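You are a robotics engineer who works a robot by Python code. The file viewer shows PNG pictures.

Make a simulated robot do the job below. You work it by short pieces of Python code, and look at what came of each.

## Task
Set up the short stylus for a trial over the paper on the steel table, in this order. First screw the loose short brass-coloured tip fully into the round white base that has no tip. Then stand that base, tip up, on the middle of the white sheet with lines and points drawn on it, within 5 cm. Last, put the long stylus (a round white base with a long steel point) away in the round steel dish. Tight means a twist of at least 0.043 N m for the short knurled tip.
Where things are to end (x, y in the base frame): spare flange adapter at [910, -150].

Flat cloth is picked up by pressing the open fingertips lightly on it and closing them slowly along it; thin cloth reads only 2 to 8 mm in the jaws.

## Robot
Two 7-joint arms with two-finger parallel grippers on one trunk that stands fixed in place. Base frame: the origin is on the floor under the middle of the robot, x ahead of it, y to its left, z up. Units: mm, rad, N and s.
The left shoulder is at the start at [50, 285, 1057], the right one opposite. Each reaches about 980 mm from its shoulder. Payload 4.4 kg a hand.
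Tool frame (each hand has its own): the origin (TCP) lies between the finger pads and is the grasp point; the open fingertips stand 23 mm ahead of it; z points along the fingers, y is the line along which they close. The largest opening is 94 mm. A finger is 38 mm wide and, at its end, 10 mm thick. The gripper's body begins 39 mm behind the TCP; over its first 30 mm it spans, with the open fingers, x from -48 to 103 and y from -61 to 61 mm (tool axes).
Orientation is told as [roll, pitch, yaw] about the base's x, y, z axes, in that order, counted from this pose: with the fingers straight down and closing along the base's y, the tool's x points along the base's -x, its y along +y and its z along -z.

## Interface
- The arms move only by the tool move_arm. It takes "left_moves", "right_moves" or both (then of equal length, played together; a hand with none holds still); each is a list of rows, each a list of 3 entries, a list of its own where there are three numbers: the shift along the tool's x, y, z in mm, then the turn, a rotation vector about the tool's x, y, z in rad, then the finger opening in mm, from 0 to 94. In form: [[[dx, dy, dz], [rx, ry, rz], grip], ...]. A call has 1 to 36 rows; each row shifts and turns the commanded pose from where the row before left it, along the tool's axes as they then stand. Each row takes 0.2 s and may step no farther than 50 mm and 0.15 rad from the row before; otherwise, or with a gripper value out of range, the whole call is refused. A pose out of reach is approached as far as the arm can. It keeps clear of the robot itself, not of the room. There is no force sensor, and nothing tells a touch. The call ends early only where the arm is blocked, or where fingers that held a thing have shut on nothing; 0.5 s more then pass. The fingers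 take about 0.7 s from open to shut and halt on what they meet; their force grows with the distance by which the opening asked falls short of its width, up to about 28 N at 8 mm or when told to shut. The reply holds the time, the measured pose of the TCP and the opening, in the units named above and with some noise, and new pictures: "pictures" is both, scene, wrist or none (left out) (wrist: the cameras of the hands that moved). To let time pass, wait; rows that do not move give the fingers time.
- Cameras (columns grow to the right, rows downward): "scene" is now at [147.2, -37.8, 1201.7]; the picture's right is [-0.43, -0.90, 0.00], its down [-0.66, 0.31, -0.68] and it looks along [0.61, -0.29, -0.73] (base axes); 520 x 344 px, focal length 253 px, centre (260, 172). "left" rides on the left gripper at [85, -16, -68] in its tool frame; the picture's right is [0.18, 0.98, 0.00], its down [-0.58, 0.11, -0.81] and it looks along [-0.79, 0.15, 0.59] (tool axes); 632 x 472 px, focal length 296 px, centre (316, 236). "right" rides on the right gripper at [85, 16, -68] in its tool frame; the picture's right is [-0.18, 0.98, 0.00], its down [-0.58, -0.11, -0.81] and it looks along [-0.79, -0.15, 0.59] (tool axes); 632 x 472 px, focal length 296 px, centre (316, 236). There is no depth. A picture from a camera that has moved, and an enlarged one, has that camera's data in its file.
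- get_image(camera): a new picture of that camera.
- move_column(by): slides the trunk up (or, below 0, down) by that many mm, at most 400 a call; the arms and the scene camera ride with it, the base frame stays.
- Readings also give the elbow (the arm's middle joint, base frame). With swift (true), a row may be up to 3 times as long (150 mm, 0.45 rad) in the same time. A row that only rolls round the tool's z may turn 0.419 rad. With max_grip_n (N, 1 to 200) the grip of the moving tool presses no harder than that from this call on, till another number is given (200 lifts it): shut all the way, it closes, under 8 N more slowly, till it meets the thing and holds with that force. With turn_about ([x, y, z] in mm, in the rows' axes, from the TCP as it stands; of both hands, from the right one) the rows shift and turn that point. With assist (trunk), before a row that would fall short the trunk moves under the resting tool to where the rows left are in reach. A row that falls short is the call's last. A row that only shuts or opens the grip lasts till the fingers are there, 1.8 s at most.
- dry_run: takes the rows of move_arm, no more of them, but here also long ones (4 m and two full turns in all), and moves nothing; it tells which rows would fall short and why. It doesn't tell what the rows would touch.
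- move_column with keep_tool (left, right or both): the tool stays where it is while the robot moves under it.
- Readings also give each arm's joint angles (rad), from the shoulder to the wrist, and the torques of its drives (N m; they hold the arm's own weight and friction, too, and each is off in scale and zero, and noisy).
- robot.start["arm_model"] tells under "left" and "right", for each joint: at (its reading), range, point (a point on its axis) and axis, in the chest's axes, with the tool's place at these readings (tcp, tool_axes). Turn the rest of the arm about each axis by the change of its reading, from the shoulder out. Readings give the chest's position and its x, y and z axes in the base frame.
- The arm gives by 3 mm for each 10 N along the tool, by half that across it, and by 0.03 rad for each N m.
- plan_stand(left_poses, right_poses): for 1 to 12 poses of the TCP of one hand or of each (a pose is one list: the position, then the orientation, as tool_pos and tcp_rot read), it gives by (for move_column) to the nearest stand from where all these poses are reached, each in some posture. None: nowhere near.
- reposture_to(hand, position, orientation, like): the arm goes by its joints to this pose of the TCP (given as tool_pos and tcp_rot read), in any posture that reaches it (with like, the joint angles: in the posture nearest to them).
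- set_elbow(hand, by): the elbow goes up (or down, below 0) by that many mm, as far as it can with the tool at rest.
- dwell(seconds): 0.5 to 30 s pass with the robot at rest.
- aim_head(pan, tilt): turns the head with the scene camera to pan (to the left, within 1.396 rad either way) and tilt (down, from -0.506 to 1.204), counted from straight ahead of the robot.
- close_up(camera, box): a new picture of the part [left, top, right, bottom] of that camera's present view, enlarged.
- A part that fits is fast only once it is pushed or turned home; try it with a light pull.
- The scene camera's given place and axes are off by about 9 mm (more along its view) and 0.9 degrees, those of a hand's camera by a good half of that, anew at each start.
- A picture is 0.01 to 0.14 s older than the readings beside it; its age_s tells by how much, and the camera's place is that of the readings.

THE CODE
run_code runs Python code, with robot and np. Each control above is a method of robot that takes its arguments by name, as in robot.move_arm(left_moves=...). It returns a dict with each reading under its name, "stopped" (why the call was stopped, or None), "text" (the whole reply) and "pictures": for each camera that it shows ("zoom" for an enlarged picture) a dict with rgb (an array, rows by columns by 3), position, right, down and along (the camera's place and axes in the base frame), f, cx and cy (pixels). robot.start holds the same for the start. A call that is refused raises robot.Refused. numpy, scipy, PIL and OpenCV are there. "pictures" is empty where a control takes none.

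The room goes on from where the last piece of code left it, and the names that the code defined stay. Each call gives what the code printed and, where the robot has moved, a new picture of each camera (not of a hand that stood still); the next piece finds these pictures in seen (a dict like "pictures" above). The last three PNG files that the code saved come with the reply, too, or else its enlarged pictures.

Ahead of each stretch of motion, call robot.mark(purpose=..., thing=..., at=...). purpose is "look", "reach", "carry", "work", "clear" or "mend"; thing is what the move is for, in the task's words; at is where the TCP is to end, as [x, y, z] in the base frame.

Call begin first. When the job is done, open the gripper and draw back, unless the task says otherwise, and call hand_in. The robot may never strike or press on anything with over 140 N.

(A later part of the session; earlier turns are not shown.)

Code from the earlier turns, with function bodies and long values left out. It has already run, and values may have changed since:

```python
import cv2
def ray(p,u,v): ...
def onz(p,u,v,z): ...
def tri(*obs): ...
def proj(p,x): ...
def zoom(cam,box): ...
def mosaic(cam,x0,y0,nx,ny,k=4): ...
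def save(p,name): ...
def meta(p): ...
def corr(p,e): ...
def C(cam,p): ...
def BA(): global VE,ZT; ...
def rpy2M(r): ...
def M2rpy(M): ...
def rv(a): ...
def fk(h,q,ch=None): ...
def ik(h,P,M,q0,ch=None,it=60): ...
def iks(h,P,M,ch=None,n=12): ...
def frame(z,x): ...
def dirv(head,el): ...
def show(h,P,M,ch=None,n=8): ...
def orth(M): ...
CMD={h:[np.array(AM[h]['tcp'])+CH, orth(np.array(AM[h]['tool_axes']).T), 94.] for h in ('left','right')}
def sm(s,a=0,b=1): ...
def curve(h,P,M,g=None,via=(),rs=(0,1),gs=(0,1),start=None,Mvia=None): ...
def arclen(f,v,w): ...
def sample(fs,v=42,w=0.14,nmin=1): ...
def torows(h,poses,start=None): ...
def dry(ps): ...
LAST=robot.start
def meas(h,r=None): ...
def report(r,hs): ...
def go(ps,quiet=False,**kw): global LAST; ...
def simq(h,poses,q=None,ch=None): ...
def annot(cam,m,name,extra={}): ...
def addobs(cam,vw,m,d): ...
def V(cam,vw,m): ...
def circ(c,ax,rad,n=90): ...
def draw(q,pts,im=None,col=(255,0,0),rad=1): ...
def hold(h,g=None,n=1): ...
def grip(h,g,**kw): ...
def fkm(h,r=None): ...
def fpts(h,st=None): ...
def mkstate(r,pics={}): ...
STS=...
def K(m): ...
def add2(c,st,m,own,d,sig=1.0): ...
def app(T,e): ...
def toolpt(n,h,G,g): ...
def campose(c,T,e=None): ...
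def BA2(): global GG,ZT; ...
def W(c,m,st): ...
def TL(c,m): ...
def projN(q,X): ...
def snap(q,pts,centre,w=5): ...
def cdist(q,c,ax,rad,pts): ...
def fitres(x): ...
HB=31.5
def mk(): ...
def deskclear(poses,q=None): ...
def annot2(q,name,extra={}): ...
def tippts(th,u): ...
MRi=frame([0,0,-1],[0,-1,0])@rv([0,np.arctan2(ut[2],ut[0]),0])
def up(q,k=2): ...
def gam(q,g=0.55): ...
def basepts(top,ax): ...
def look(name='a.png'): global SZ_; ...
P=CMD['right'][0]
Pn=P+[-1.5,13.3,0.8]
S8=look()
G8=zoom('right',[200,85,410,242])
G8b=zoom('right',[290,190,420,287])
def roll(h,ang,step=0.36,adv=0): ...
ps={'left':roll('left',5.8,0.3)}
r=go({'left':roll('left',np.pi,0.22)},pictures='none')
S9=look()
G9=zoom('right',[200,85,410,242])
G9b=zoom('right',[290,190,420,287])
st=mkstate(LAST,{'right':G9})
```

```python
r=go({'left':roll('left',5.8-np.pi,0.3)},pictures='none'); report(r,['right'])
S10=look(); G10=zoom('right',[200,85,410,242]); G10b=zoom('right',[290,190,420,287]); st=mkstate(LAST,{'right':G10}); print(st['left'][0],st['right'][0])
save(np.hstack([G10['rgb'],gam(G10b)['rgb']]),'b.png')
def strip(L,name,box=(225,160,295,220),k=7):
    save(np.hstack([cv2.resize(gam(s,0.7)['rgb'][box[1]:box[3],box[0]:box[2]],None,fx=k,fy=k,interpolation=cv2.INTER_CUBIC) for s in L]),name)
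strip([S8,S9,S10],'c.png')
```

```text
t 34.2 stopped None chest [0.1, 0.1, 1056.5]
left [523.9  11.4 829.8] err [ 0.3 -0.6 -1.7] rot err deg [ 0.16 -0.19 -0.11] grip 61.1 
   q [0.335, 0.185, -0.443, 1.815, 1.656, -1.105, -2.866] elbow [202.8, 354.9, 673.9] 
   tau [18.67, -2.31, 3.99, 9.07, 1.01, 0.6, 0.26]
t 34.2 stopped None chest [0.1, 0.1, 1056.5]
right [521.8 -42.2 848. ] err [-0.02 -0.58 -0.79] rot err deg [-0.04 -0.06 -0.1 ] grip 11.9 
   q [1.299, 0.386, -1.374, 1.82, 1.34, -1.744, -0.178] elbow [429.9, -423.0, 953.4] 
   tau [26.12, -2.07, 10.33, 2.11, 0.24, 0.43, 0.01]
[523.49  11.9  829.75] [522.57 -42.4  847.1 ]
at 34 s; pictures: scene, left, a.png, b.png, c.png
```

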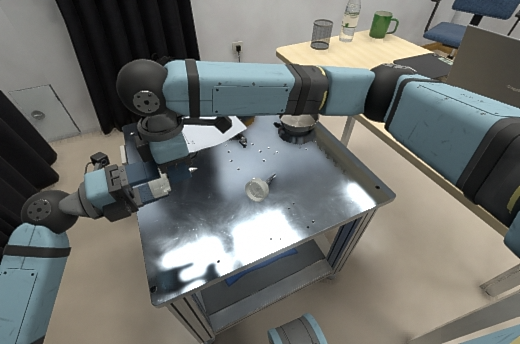

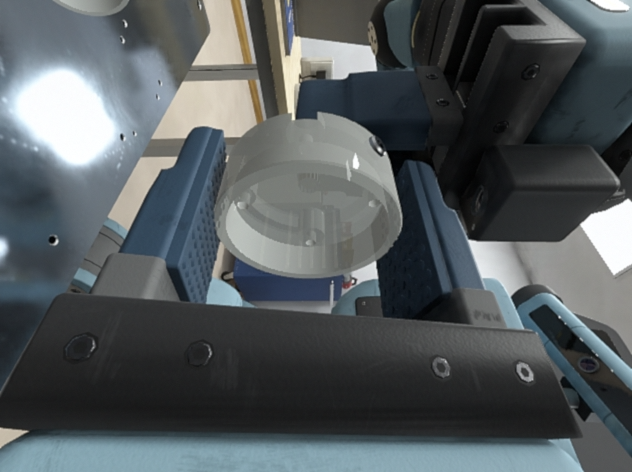

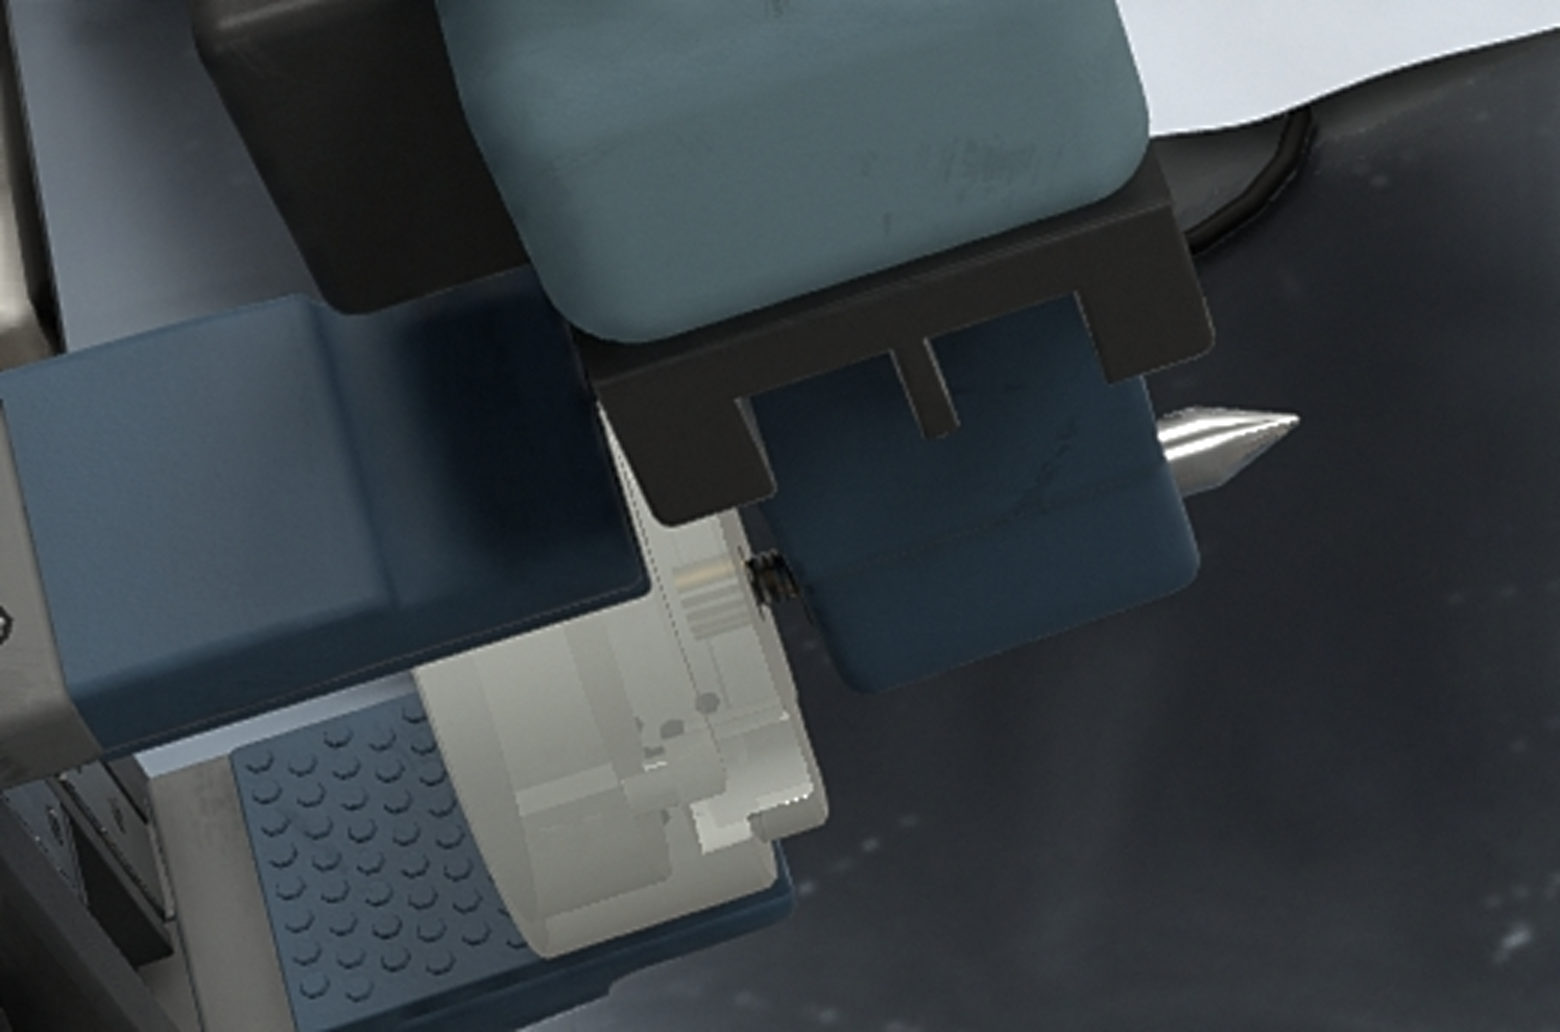

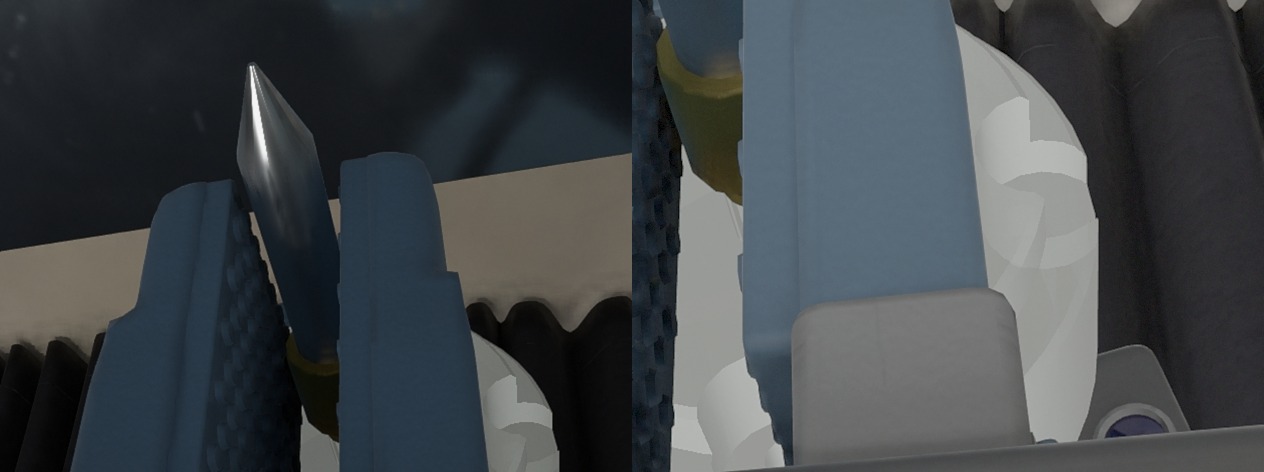

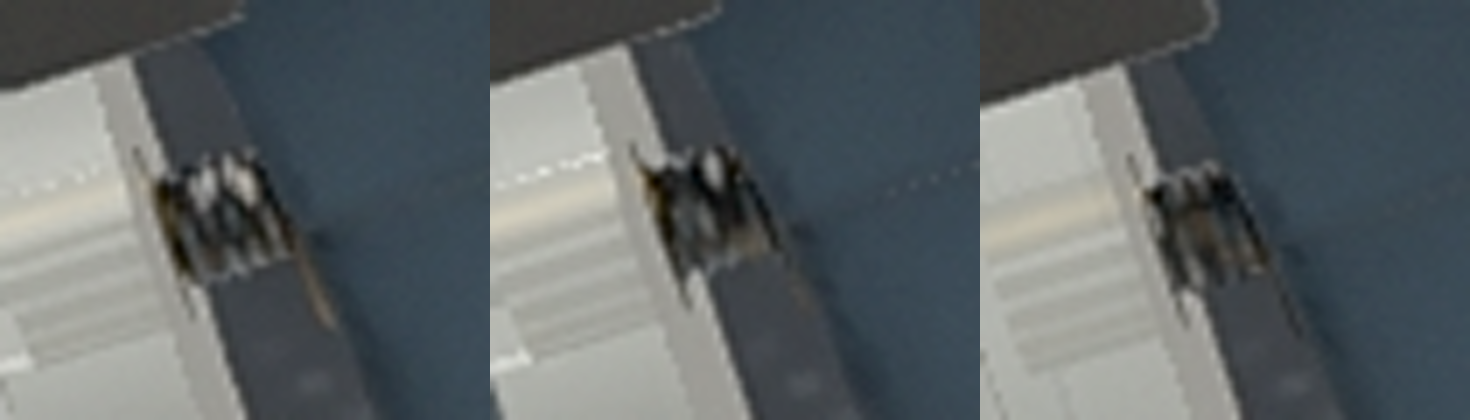

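```python
P=CMD['right'][0]
robot.mark(purpose='work',thing='short brass-coloured tip',at=[522,-44,848])
r=go({'right':[[P+[0,-1.4,0],MRi,0],[P+[0,-2.8,0],MRi,0]]},pictures='none'); report(r,['left'])
S11=look(); st=mkstate(LAST); print(st['left'][0],st['right'][0])
strip([S8,S10,S11],'c.png')
```

```text
t 34.9 stopped None chest [0.1, 0.1, 1056.5]
right [521.2 -42.9 848.1] err [-0.62  1.52 -0.69] rot err deg [ 0.07 -0.06 -0.1 ] grip 11.9 
   q [1.299, 0.389, -1.372, 1.824, 1.342, -1.745, -0.178] elbow [435.2, -426.9, 956.3] 
   tau [26.49, 0.73, 9.69, 2.43, 0.09, -0.48, -0.09]
t 34.9 stopped None chest [0.1, 0.1, 1056.5]
left [523.3  10.5 830.8] err [-0.3 -1.5 -0.7] rot err deg [ 0.27  0.15 -0.26] grip 61.1 
   q [0.337, 0.185, -0.447, 1.817, 1.653, -1.103, -2.859] elbow [201.6, 353.5, 671.5] 
   tau [18.65, 0.16, 4.9, 9.14, 1.06, 0.74, 0.26]
[522.83  10.59 830.67] [521.92 -43.34 847.74]
at 35 s; pictures: scene, a.png, c.png
```

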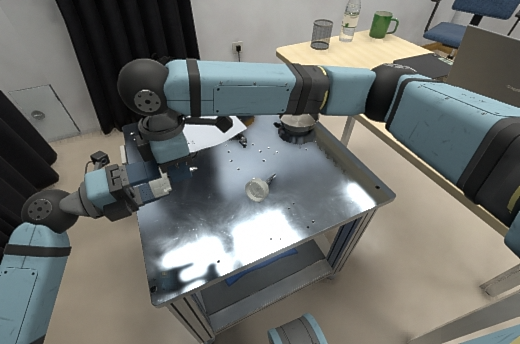

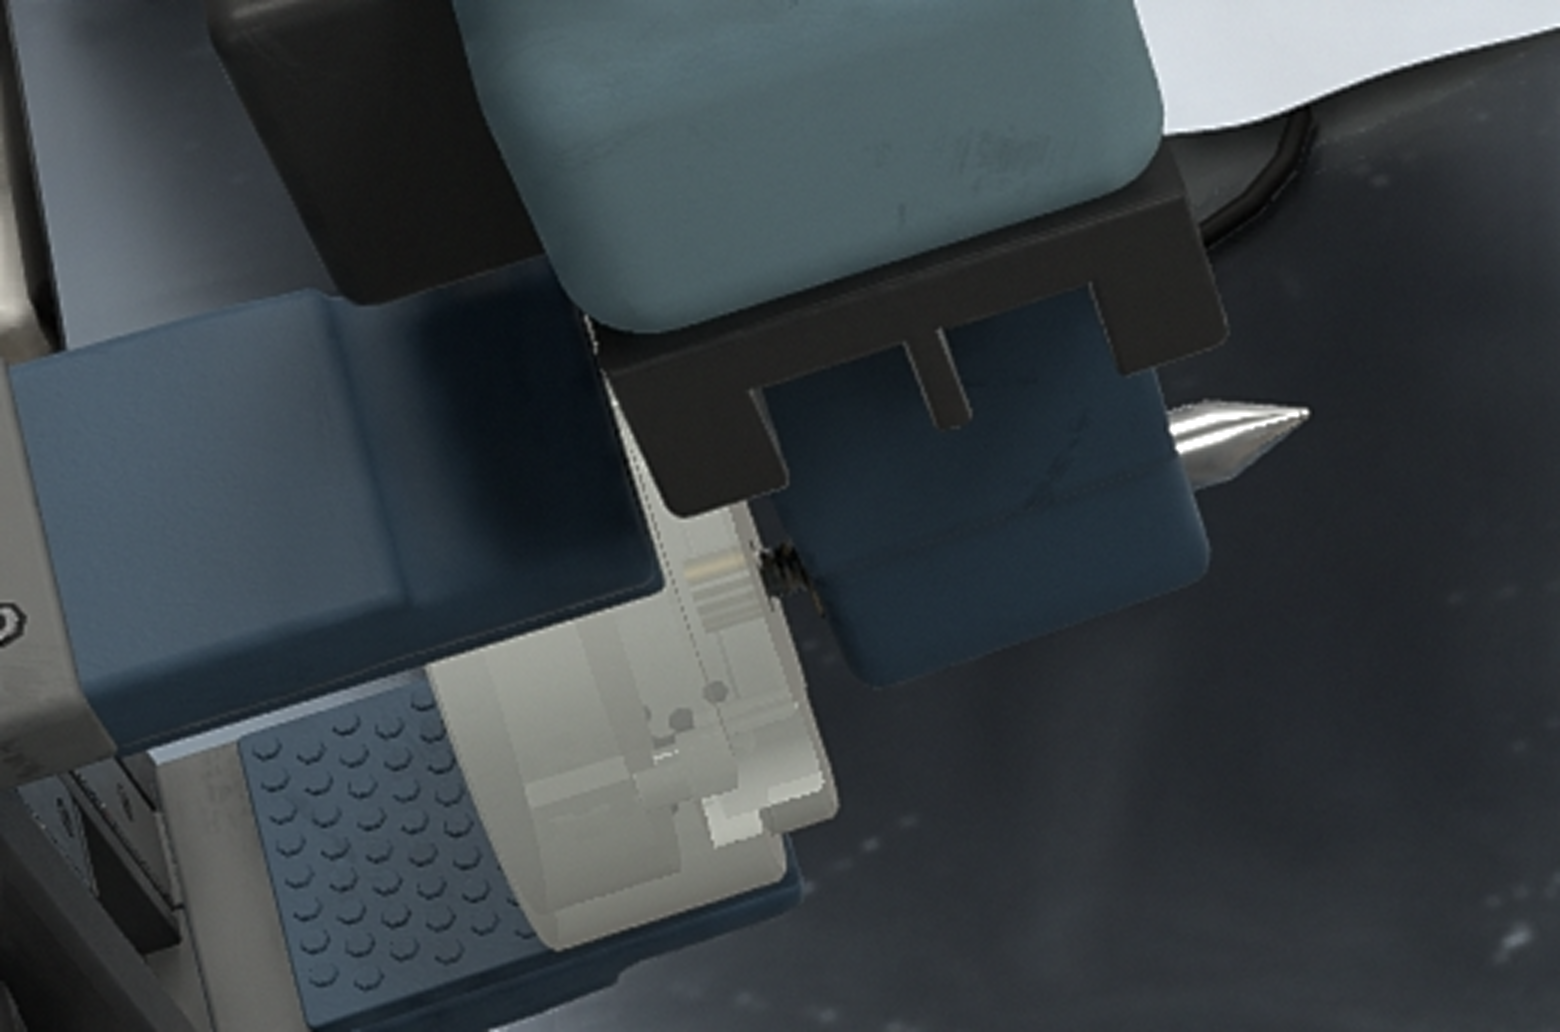

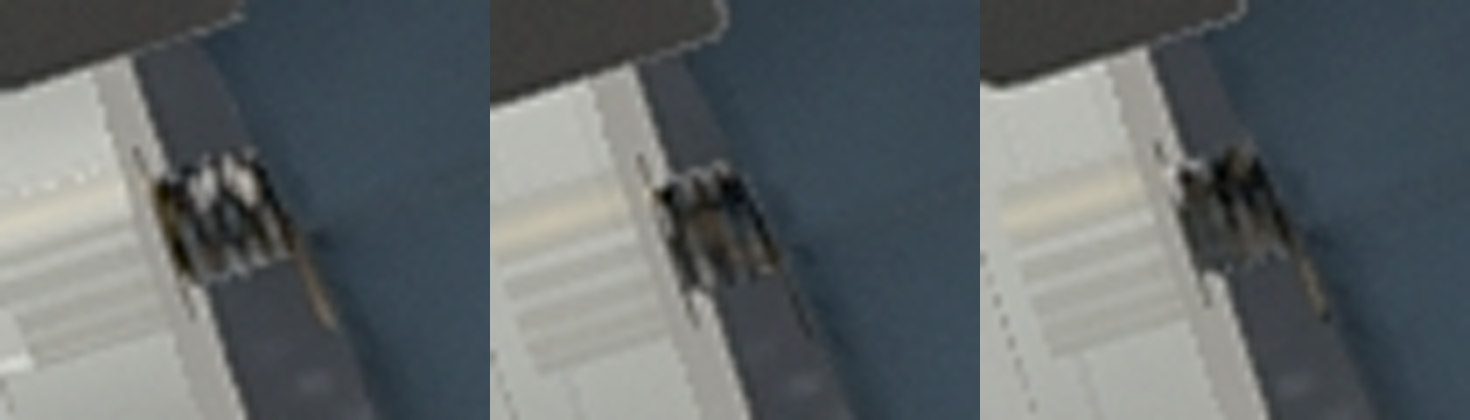

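```python
r=grip('right',21)
S12=look(); G12=zoom('right',[200,85,410,242]); st=mkstate(LAST,{'right':G12}); print(st['left'][0],st['right'][0]); save(gam(G12,0.7),'b.png')
```

```text
t 35.8 stopped None chest [0.2, 0.1, 1056.5]
right [522.1 -44.4 847.2] err [ 0.28  0.02 -1.59] rot err deg [-0.04  0.06 -0.1 ] grip 21.3 
   q [1.299, 0.391, -1.372, 1.826, 1.342, -1.745, -0.178] elbow [429.9, -425.6, 953.1] 
   tau [27.51, -0.96, 9.68, 1.41, -0.04, -0.1, 0.03]
[523.65  12.28 829.96] [522.02 -44.51 847.41]
at 36 s; pictures: scene, right, a.png, b.png
```

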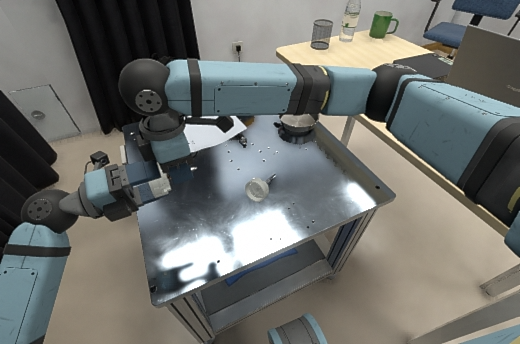

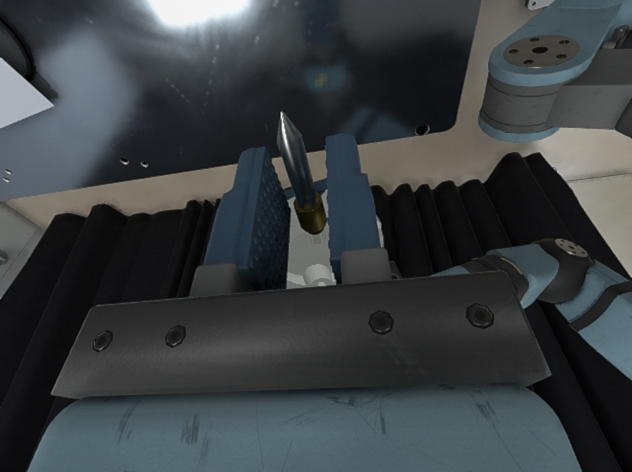

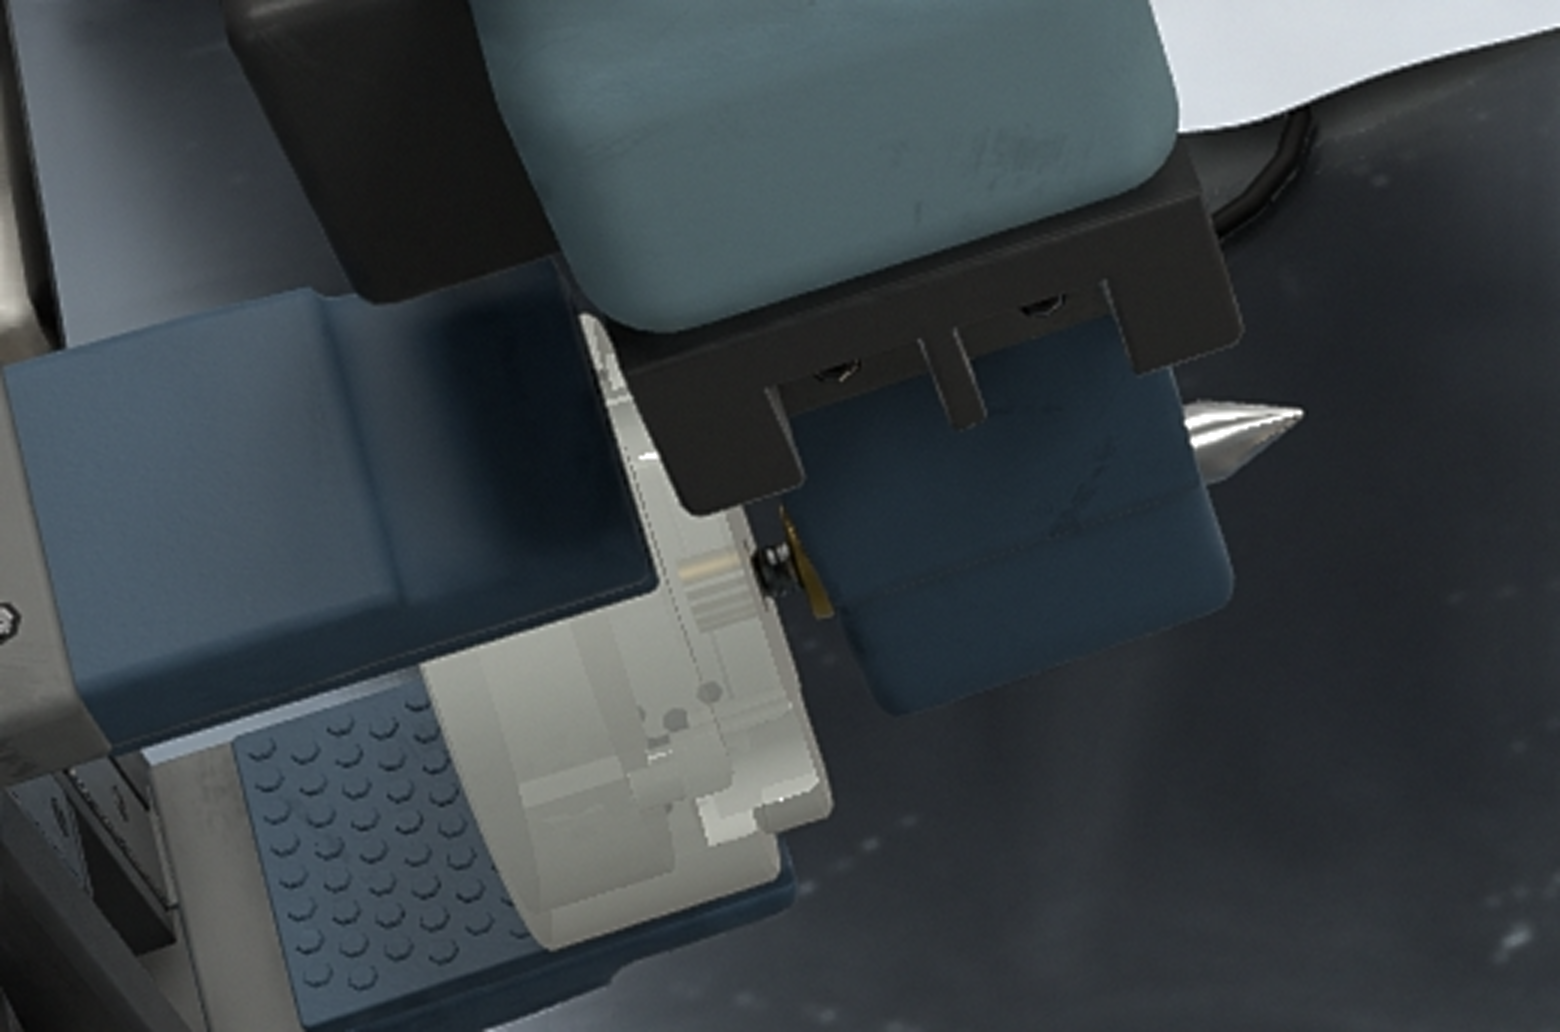

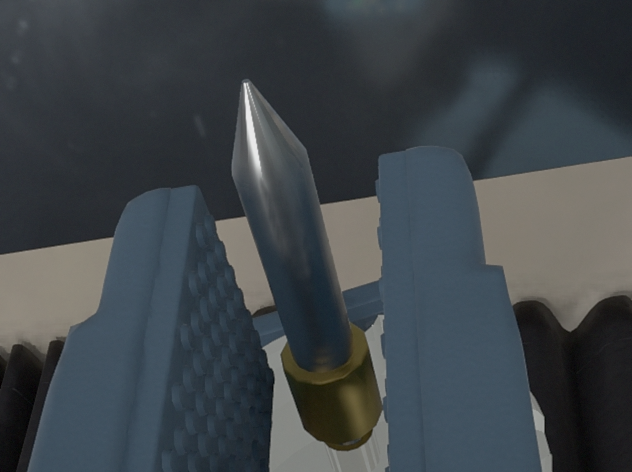

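```python
SS=[S10]; GS=[]
def stroke(ang=5.8,opened=False,adv=0.85):
    if not opened: grip('right',21,quiet=True)
    r=go({'left':roll('left',-ang,0.41)},pictures='none',quiet=True); assert not r['stopped']
    r=grip('right',0,quiet=True); print('grip',r['right_gripper_width'],r['left_joint angles']); assert r['right_gripper_width']>10
    GS.append(zoom('right',[270,170,375.3,248.7]))
    r=go({'left':roll('left',ang,0.38,adv)},pictures='none'); report(r,['right']); assert not r['stopped']
    GS.append(zoom('right',[270,170,375.3,248.7])); SS.append(look())
robot.mark(purpose='work',thing='round white base that has no tip',at=[524,10,831])
stroke(opened=True); stroke()
strip(SS[-3:],'c.png'); save(np.hstack([gam(g)['rgb'][100:400,100:300] for g in GS]),'b.png')
```

```text
grip 11.7 [0.597, 0.506, -0.876, 1.817, 2.068, -0.696, 2.786]
t 44.2 stopped None chest [0.2, 0.1, 1056.7]
left [524.9  10.8 831.6] err [ 1.3  -0.35  0.1 ] rot err deg [ 0.15 -0.25 -0.45] grip 61.1 
   q [0.337, 0.182, -0.443, 1.812, 1.655, -1.107, -2.868] elbow [203.2, 352.4, 669.9] 
   tau [19.08, -0.71, 4.25, 9.18, 1.14, 0.78, 0.4]
t 44.2 stopped None chest [0.2, 0.1, 1056.7]
right [521.9 -44.  848. ] err [ 0.08  0.42 -0.79] rot err deg [ 0.01 -0.23 -0.21] grip 11.7 
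   q [1.297, 0.391, -1.37, 1.826, 1.34, -1.742, -0.178] elbow [429.9, -425.6, 953.1] 
   tau [25.37, -0.21, 8.81, 2.46, 0.37, -0.16, -0.05]
grip 11.7 [0.592, 0.499, -0.869, 1.815, 2.058, -0.702, 2.786]
t 53.1 stopped None chest [-0.9, -0.9, 1056.6]
left [521.9   9.4 831. ] err [-1.7 -0.9 -0.5] rot err deg [ 0.1  -0.19 -0.12] grip 61.1 
   q [0.335, 0.178, -0.445, 1.813, 1.651, -1.103, -2.866] elbow [203.8, 350.4, 670.2] 
   tau [18.26, -1.83, 5.44, 9.2, 1.07, 1.24, 0.22]
t 53.1 stopped None chest [-0.9, -0.9, 1056.6]
right [521.7 -44.3 848.3] err [-0.12  0.12 -0.49] rot err deg [-0.16 -0.11  0.07] grip 11.7 
   q [1.3, 0.391, -1.372, 1.826, 1.34, -1.747, -0.18] elbow [429.8, -425.8, 955.2] 
   tau [25.41, -1.35, 8.25, 3.15, 0.46, -0.15, 0.0]
at 53 s; pictures: scene, right, a.png, c.png, b.png
```

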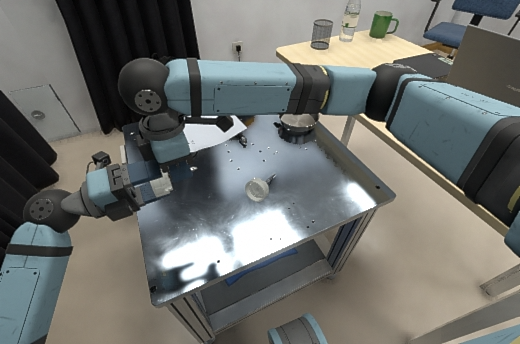

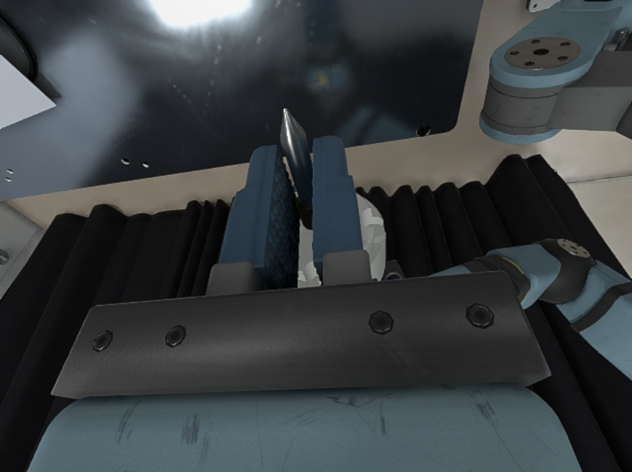

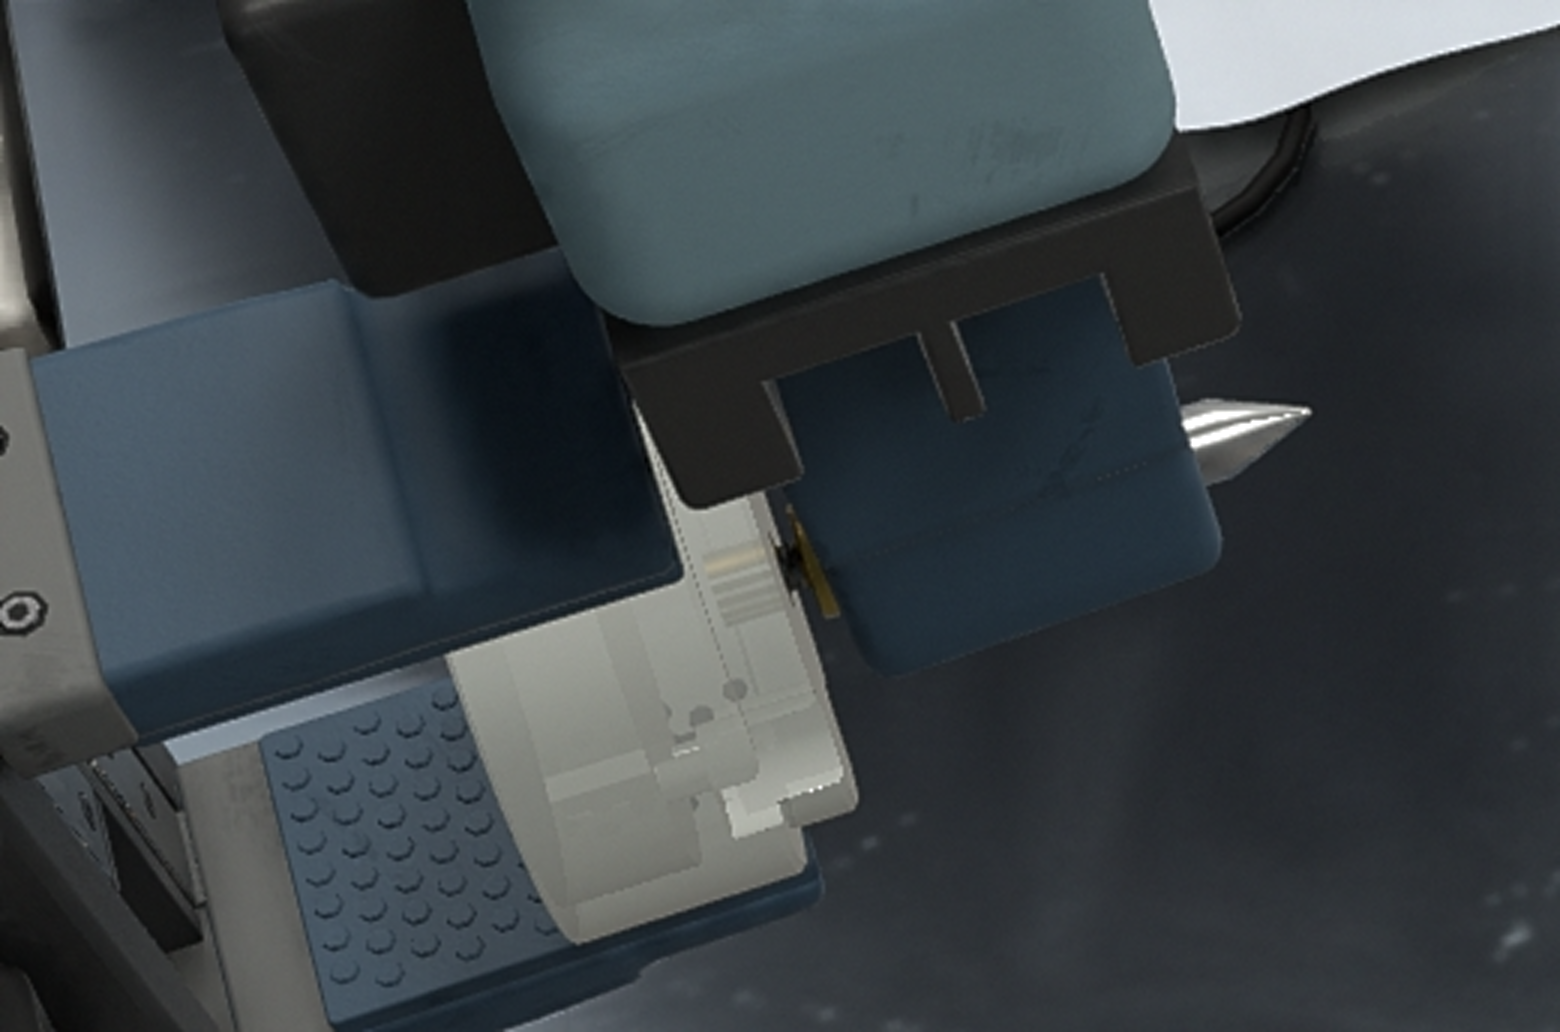

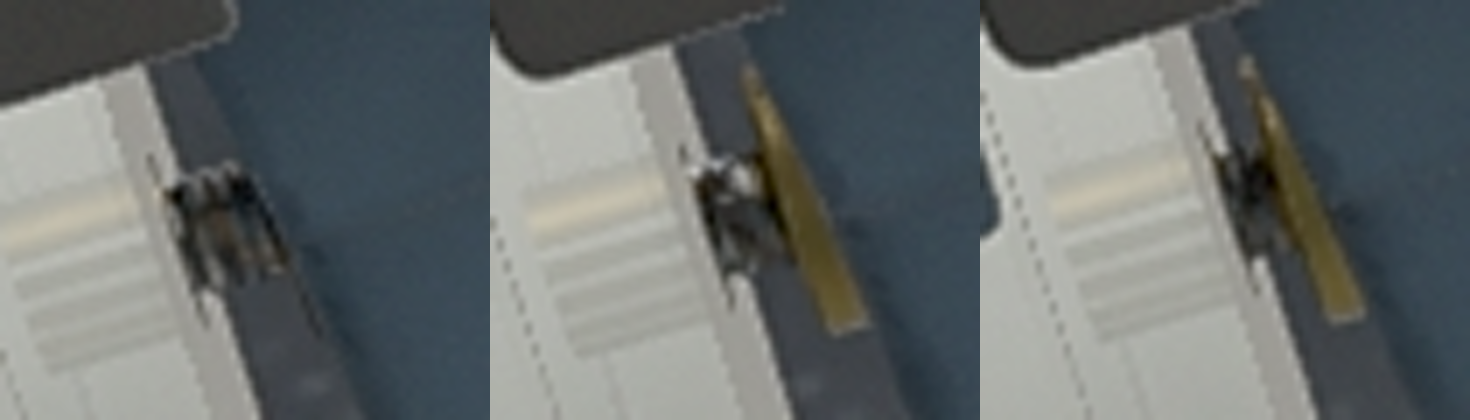

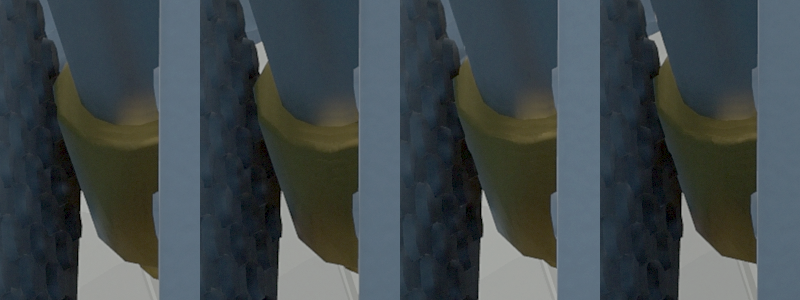

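```python
def stroke(ang=5.8,adv=0.74,dR=None,fwd=None):
    grip('right',21,quiet=True)
    ps={'left':roll('left',-ang,0.41)}; n=len(ps['left'])
    if dR is not None: ps['right']=[[CMD['right'][0]+np.array(dR)*sm(i,0,6),CMD['right'][1],21] for i in range(n)]
    r=go(ps,pictures='none',quiet=True); assert not r['stopped']
    r=grip('right',0,quiet=True); print('grip',r['right_gripper_width'],r['left_joint angles']); assert r['right_gripper_width']>10
    GS.append(zoom('right',[270,170,375.3,248.7]))
    r=go({'left':roll('left',fwd or ang,0.38,adv)},pictures='none'); report(r,['right']); assert not r['stopped']
    GS.append(zoom('right',[270,170,375.3,248.7])); SS.append(look())
stroke(dR=[0.3,0,-2]); stroke()
strip(SS[-3:],'c.png'); save(np.hstack([gam(g)['rgb'][100:400,100:300] for g in GS[-4:]]),'b.png')
```

```text
grip 11.9 [0.578, 0.48, -0.845, 1.812, 2.021, -0.724, 2.812]
t 62.2 stopped None chest [0.8, 0.0, 1057.4]
left [523.    6.9 830.4] err [-0.6  -2.66 -1.1 ] rot err deg [ 0.1  -0.42  0.12] grip 61.1 
   q [0.333, 0.175, -0.445, 1.813, 1.642, -1.101, -2.868] elbow [205.7, 348.3, 669.4] 
   tau [17.29, -0.58, 5.63, 9.84, 0.9, 0.82, -0.01]
t 62.2 stopped None chest [0.8, 0.0, 1057.4]
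right [522.5 -44.3 844.7] err [ 0.38  0.12 -2.09] rot err deg [ 0.19 -0.06  0.01] grip 11.9 
   q [1.293, 0.389, -1.372, 1.822, 1.339, -1.74, -0.182] elbow [434.5, -427.9, 951.3] 
   tau [26.09, 0.61, 8.79, 0.95, 0.03, -0.87, -0.05]
grip 11.8 [0.564, 0.475, -0.827, 1.812, 2.016, -0.735, 2.808]
t 71.3 stopped None chest [-0.4, 0.6, 1056.2]
left [523.6   8.1 830.7] err [ 0.   -0.72 -0.8 ] rot err deg [-0.01 -0.31 -0.09] grip 61.1 
   q [0.333, 0.173, -0.44, 1.812, 1.648, -1.107, -2.868] elbow [202.6, 350.4, 671.4] 
   tau [18.84, -1.58, 5.38, 9.85, 1.35, 0.78, 0.18]
t 71.3 stopped None chest [-0.4, 0.6, 1056.2]
right [522.5 -44.6 846.2] err [ 0.38 -0.18 -0.59] rot err deg [ 0.19 -0.17  0.02] grip 11.8 
   q [1.295, 0.391, -1.37, 1.822, 1.339, -1.742, -0.182] elbow [434.0, -426.7, 954.1] 
   tau [25.85, -0.95, 8.93, 1.2, 0.0, -0.26, 0.02]
at 71 s; pictures: scene, a.png, c.png, b.png
```

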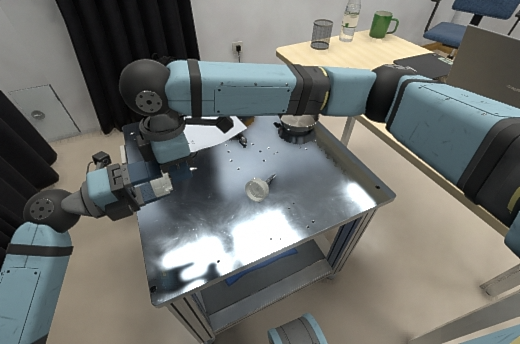

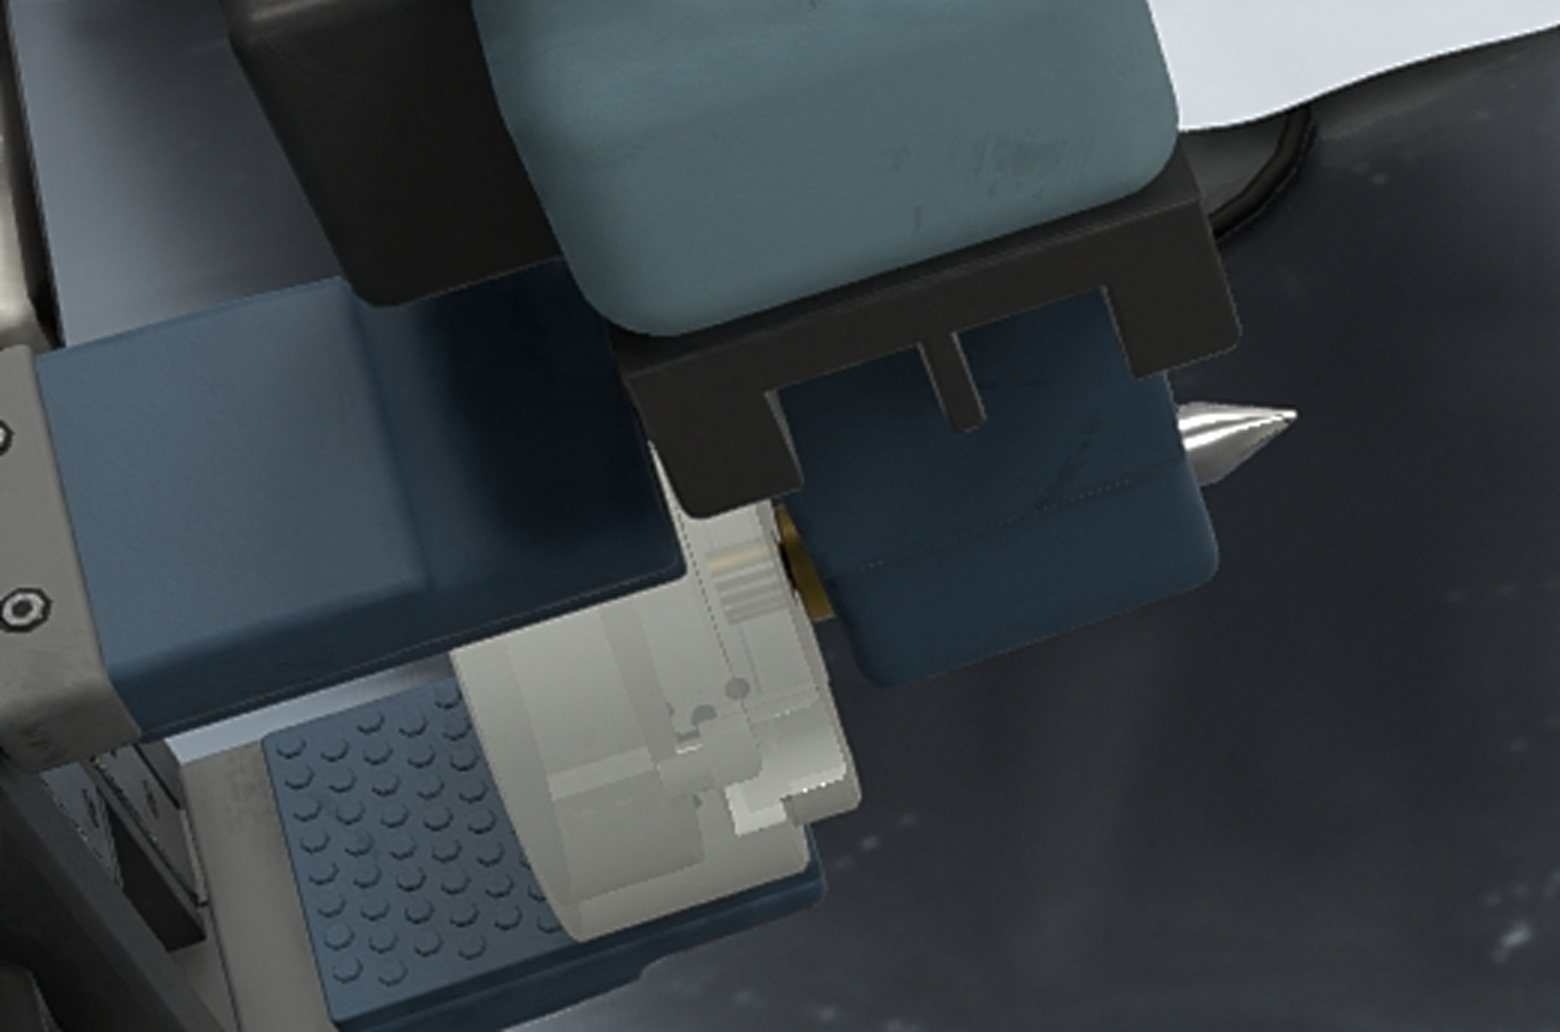

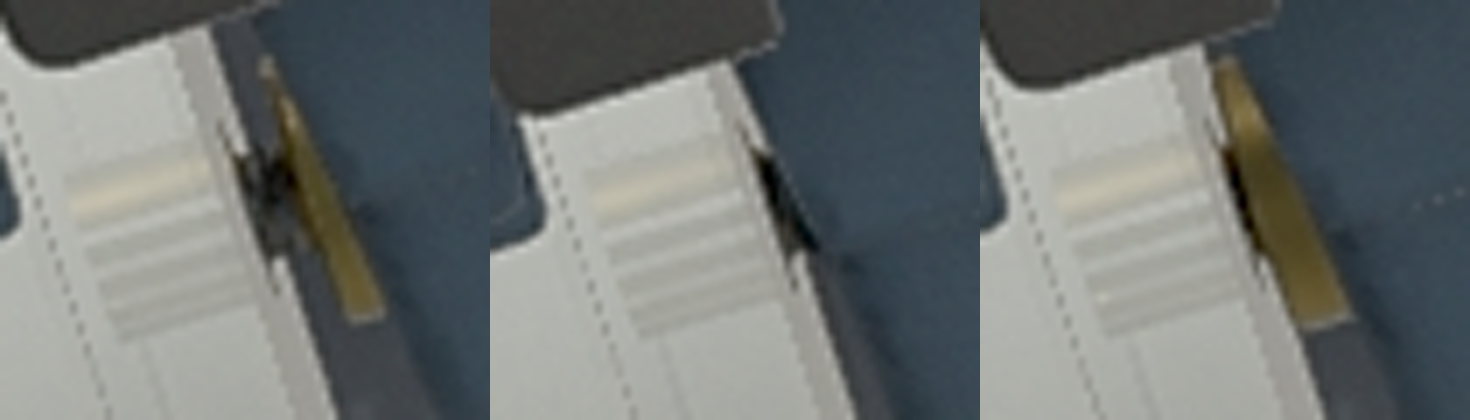

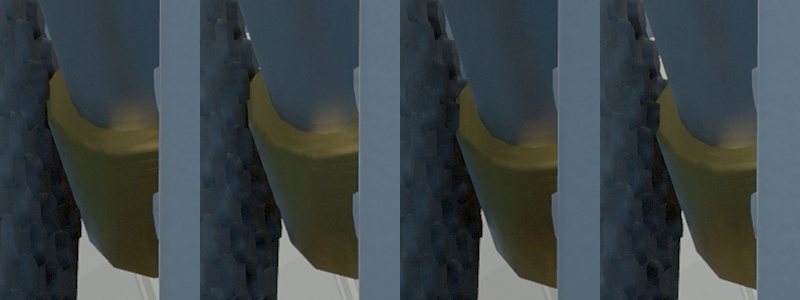

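```python
def roll(h,ang,step=0.36,adv=0):
    P,M,g=CMD[h]; n=1
    while True:
        wt=np.minimum(1,np.minimum(np.arange(1,n+1)/2.5,np.arange(n,0,-1)/3.5))
        if wt.sum()*step>=abs(ang): break
        n+=1
    return [[P+M[:,2]*adv*u,M@rv([0,0,ang*u]),g] for u in np.cumsum(wt)/wt.sum()]
stroke(5.3,0.5)
strip(SS[-2:],'c.png',box=(240,160,295,215),k=12); save(np.hstack([gam(g)['rgb'][100:400,100:300] for g in GS[-2:]]),'b.png')
a=np.radians(42); Mc=frame([0,np.sin(a),-np.cos(a)],[0,-1,0])
st=mkstate(LAST); pl,ml=st['left']; top=pl+ml@[0,0,30.5]; print(top,st['right'][0]-CMD['right'][0])
Pc=top+[0,-2.5,-1]-Mc@[-19,0,23]; print(Pc)
topt=Mc.T@(top-Pc); upt=Mc.T@[0,-1,0]; bott=topt-HB*upt
p1=sample({'right':curve('right',Pc,Mc)})['right']; q1=simq('right',p1)
for hd in (-10,10,30):
    Mp=frame(dirv(hd,-42),[0,0,1]); Pp=np.array([910,-150,623])-Mp@bott
    p2=sample({'right':curve('right',Pp,Mp,via=[Pc+[60,-80,0],Pp+[-60,0,160]],start=p1[-1],rs=(0.05,0.85))})['right']
    print(hd,Pp,len(p2)); simq('right',p2,q1); dry({'right':p1+p2})
```

```text
grip 11.7 [0.51, 0.424, -0.747, 1.813, 1.93, -0.796, 2.351]
t 80.4 stopped None chest [-0.4, 0.6, 1056.1]
left [523.6   9.  829.7] err [ 0.    0.68 -1.8 ] rot err deg [-0.12 -0.14  0.  ] grip 61.1 
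   q [0.33, 0.173, -0.44, 1.813, 1.646, -1.105, -2.866] elbow [199.0, 349.7, 672.2] 
   tau [18.66, -2.02, 4.41, 10.05, 1.18, 0.7, 0.13]
t 80.4 stopped None chest [-0.4, 0.6, 1056.1]
right [522.3 -44.7 845.9] err [ 0.18 -0.28 -0.89] rot err deg [ 0.24 -0.17 -0.16] grip 11.8 
   q [1.295, 0.391, -1.372, 1.824, 1.337, -1.742, -0.18] elbow [432.4, -426.2, 950.9] 
   tau [26.11, -0.41, 9.61, 1.59, 0.15, -0.12, -0.03]
[522.98 -21.23 828.95] [ 0.15  0.34 -1.42]
[522.98 -53.24 832.33]
0 [ 1.28  0.41 -1.35  1.84  1.34 -1.7  -0.19] 0.0 [ 427.46 -433.98  948.47]
3 [ 1.14  0.53 -1.23  1.9   1.36 -1.42 -0.29] 0.0 [ 390.92 -479.48  907.65]
6 [ 0.99  0.6  -1.12  1.93  1.43 -1.17 -0.43] 0.0 [ 352.35 -508.44  870.09]
7 [ 0.97  0.61 -1.11  1.93  1.45 -1.14 -0.45] 0.0 [ 347.59 -510.99  865.59]
-10 [ 906.67 -149.41  686.51] 19
0 [ 0.97  0.63 -1.1   1.91  1.47 -1.15 -0.49] 0.0 [ 345.28 -516.37  868.46]
3 [ 1.1   0.61 -1.17  1.8   1.41 -1.3  -0.77] 0.0 [ 370.76 -509.46  905.13]
6 [ 1.22  0.55 -1.27  1.63  1.27 -1.38 -1.1 ] 0.0 [ 398.22 -487.71  938.45]
9 [ 1.31  0.47 -1.39  1.43  1.07 -1.34 -1.42] 0.0 [ 421.64 -455.99  961.58]
12 [ 1.34  0.37 -1.51  1.21  0.86 -1.17 -1.69] 0.0 [ 438.9  -417.11  968.69]
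15 [ 1.32  0.25 -1.64  0.95  0.62 -0.91 -1.85] 0.0 [ 448.51 -369.59  954.4 ]
18 [ 1.25  0.08 -1.64  0.56  0.67 -0.71 -1.97] 0.0 [ 448.02 -296.8   923.13]
every row is in reach
10 [ 906.67 -150.59  686.51] 20
0 [ 0.97  0.63 -1.1   1.91  1.47 -1.15 -0.49] 0.0 [ 345.31 -516.41  868.55]
3 [ 1.08  0.62 -1.16  1.81  1.42 -1.27 -0.83] 0.0 [ 365.54 -513.21  899.9 ]
6 [ 1.19  0.58 -1.23  1.67  1.3  -1.32 -1.2 ] 0.0 [ 387.73 -498.7   927.98]
9 [ 1.26  0.52 -1.32  1.5   1.14 -1.26 -1.58] 0.0 [ 407.18 -476.83  947.24]
12 [ 1.29  0.45 -1.41  1.31  0.98 -1.08 -1.92] 0.0 [ 422.41 -449.75  953.98]
15 [ 1.28  0.37 -1.5   1.09  0.81 -0.8  -2.21] 0.0 [ 432.96 -417.14  945.93]
18 [ 1.23  0.2  -1.54  0.7   0.86 -0.55 -2.45] 0.0 [ 441.97 -347.19  919.4 ]
19 [ 1.22  0.16 -1.54  0.63  0.89 -0.52 -2.49] 0.0 [ 442.1  -333.93  914.49]
every row is in reach
30 [ 907.07 -151.69  686.51] 22
0 [ 0.97  0.63 -1.1   1.91  1.47 -1.15 -0.49] 0.0 [ 345.21 -516.41  868.41]
3 [ 1.06  0.63 -1.14  1.83  1.44 -1.23 -0.86] 0.0 [ 359.44 -516.71  893.08]
6 [ 1.14  0.61 -1.19  1.71  1.36 -1.26 -1.26] 0.0 [ 376.01 -508.45  915.08]
9 [ 1.2   0.57 -1.24  1.56  1.26 -1.21 -1.67] 0.0 [ 391.66 -493.93  930.5 ]
12 [ 1.23  0.51 -1.3   1.39  1.16 -1.07 -2.09] 0.0 [ 405.26 -474.3   937.15]
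15 [ 1.23  0.45 -1.35  1.2   1.11 -0.85 -2.51] 0.0 [ 416.5  -448.88  933.57]
18 [ 1.34  0.36 -1.67  0.95  1.35 -0.47 -2.96] 0.0 [ 438.39 -414.36  962.66]
21 [ 1.31  0.24 -1.8   0.72  1.48 -0.34 -3.  ] 0.084 [ 447.28 -364.19  945.76]
right hand would fall short: row 28, 29, 30 (row 28: joint 7 at its end (1 is at the shoulder); short by 21.0 mm and 0.0 rad; another posture of the arm reaches the last pose; with assist the robot looks for a place from which the rows are in reach)
at 80 s; pictures: scene, a.png, c.png, b.png
```

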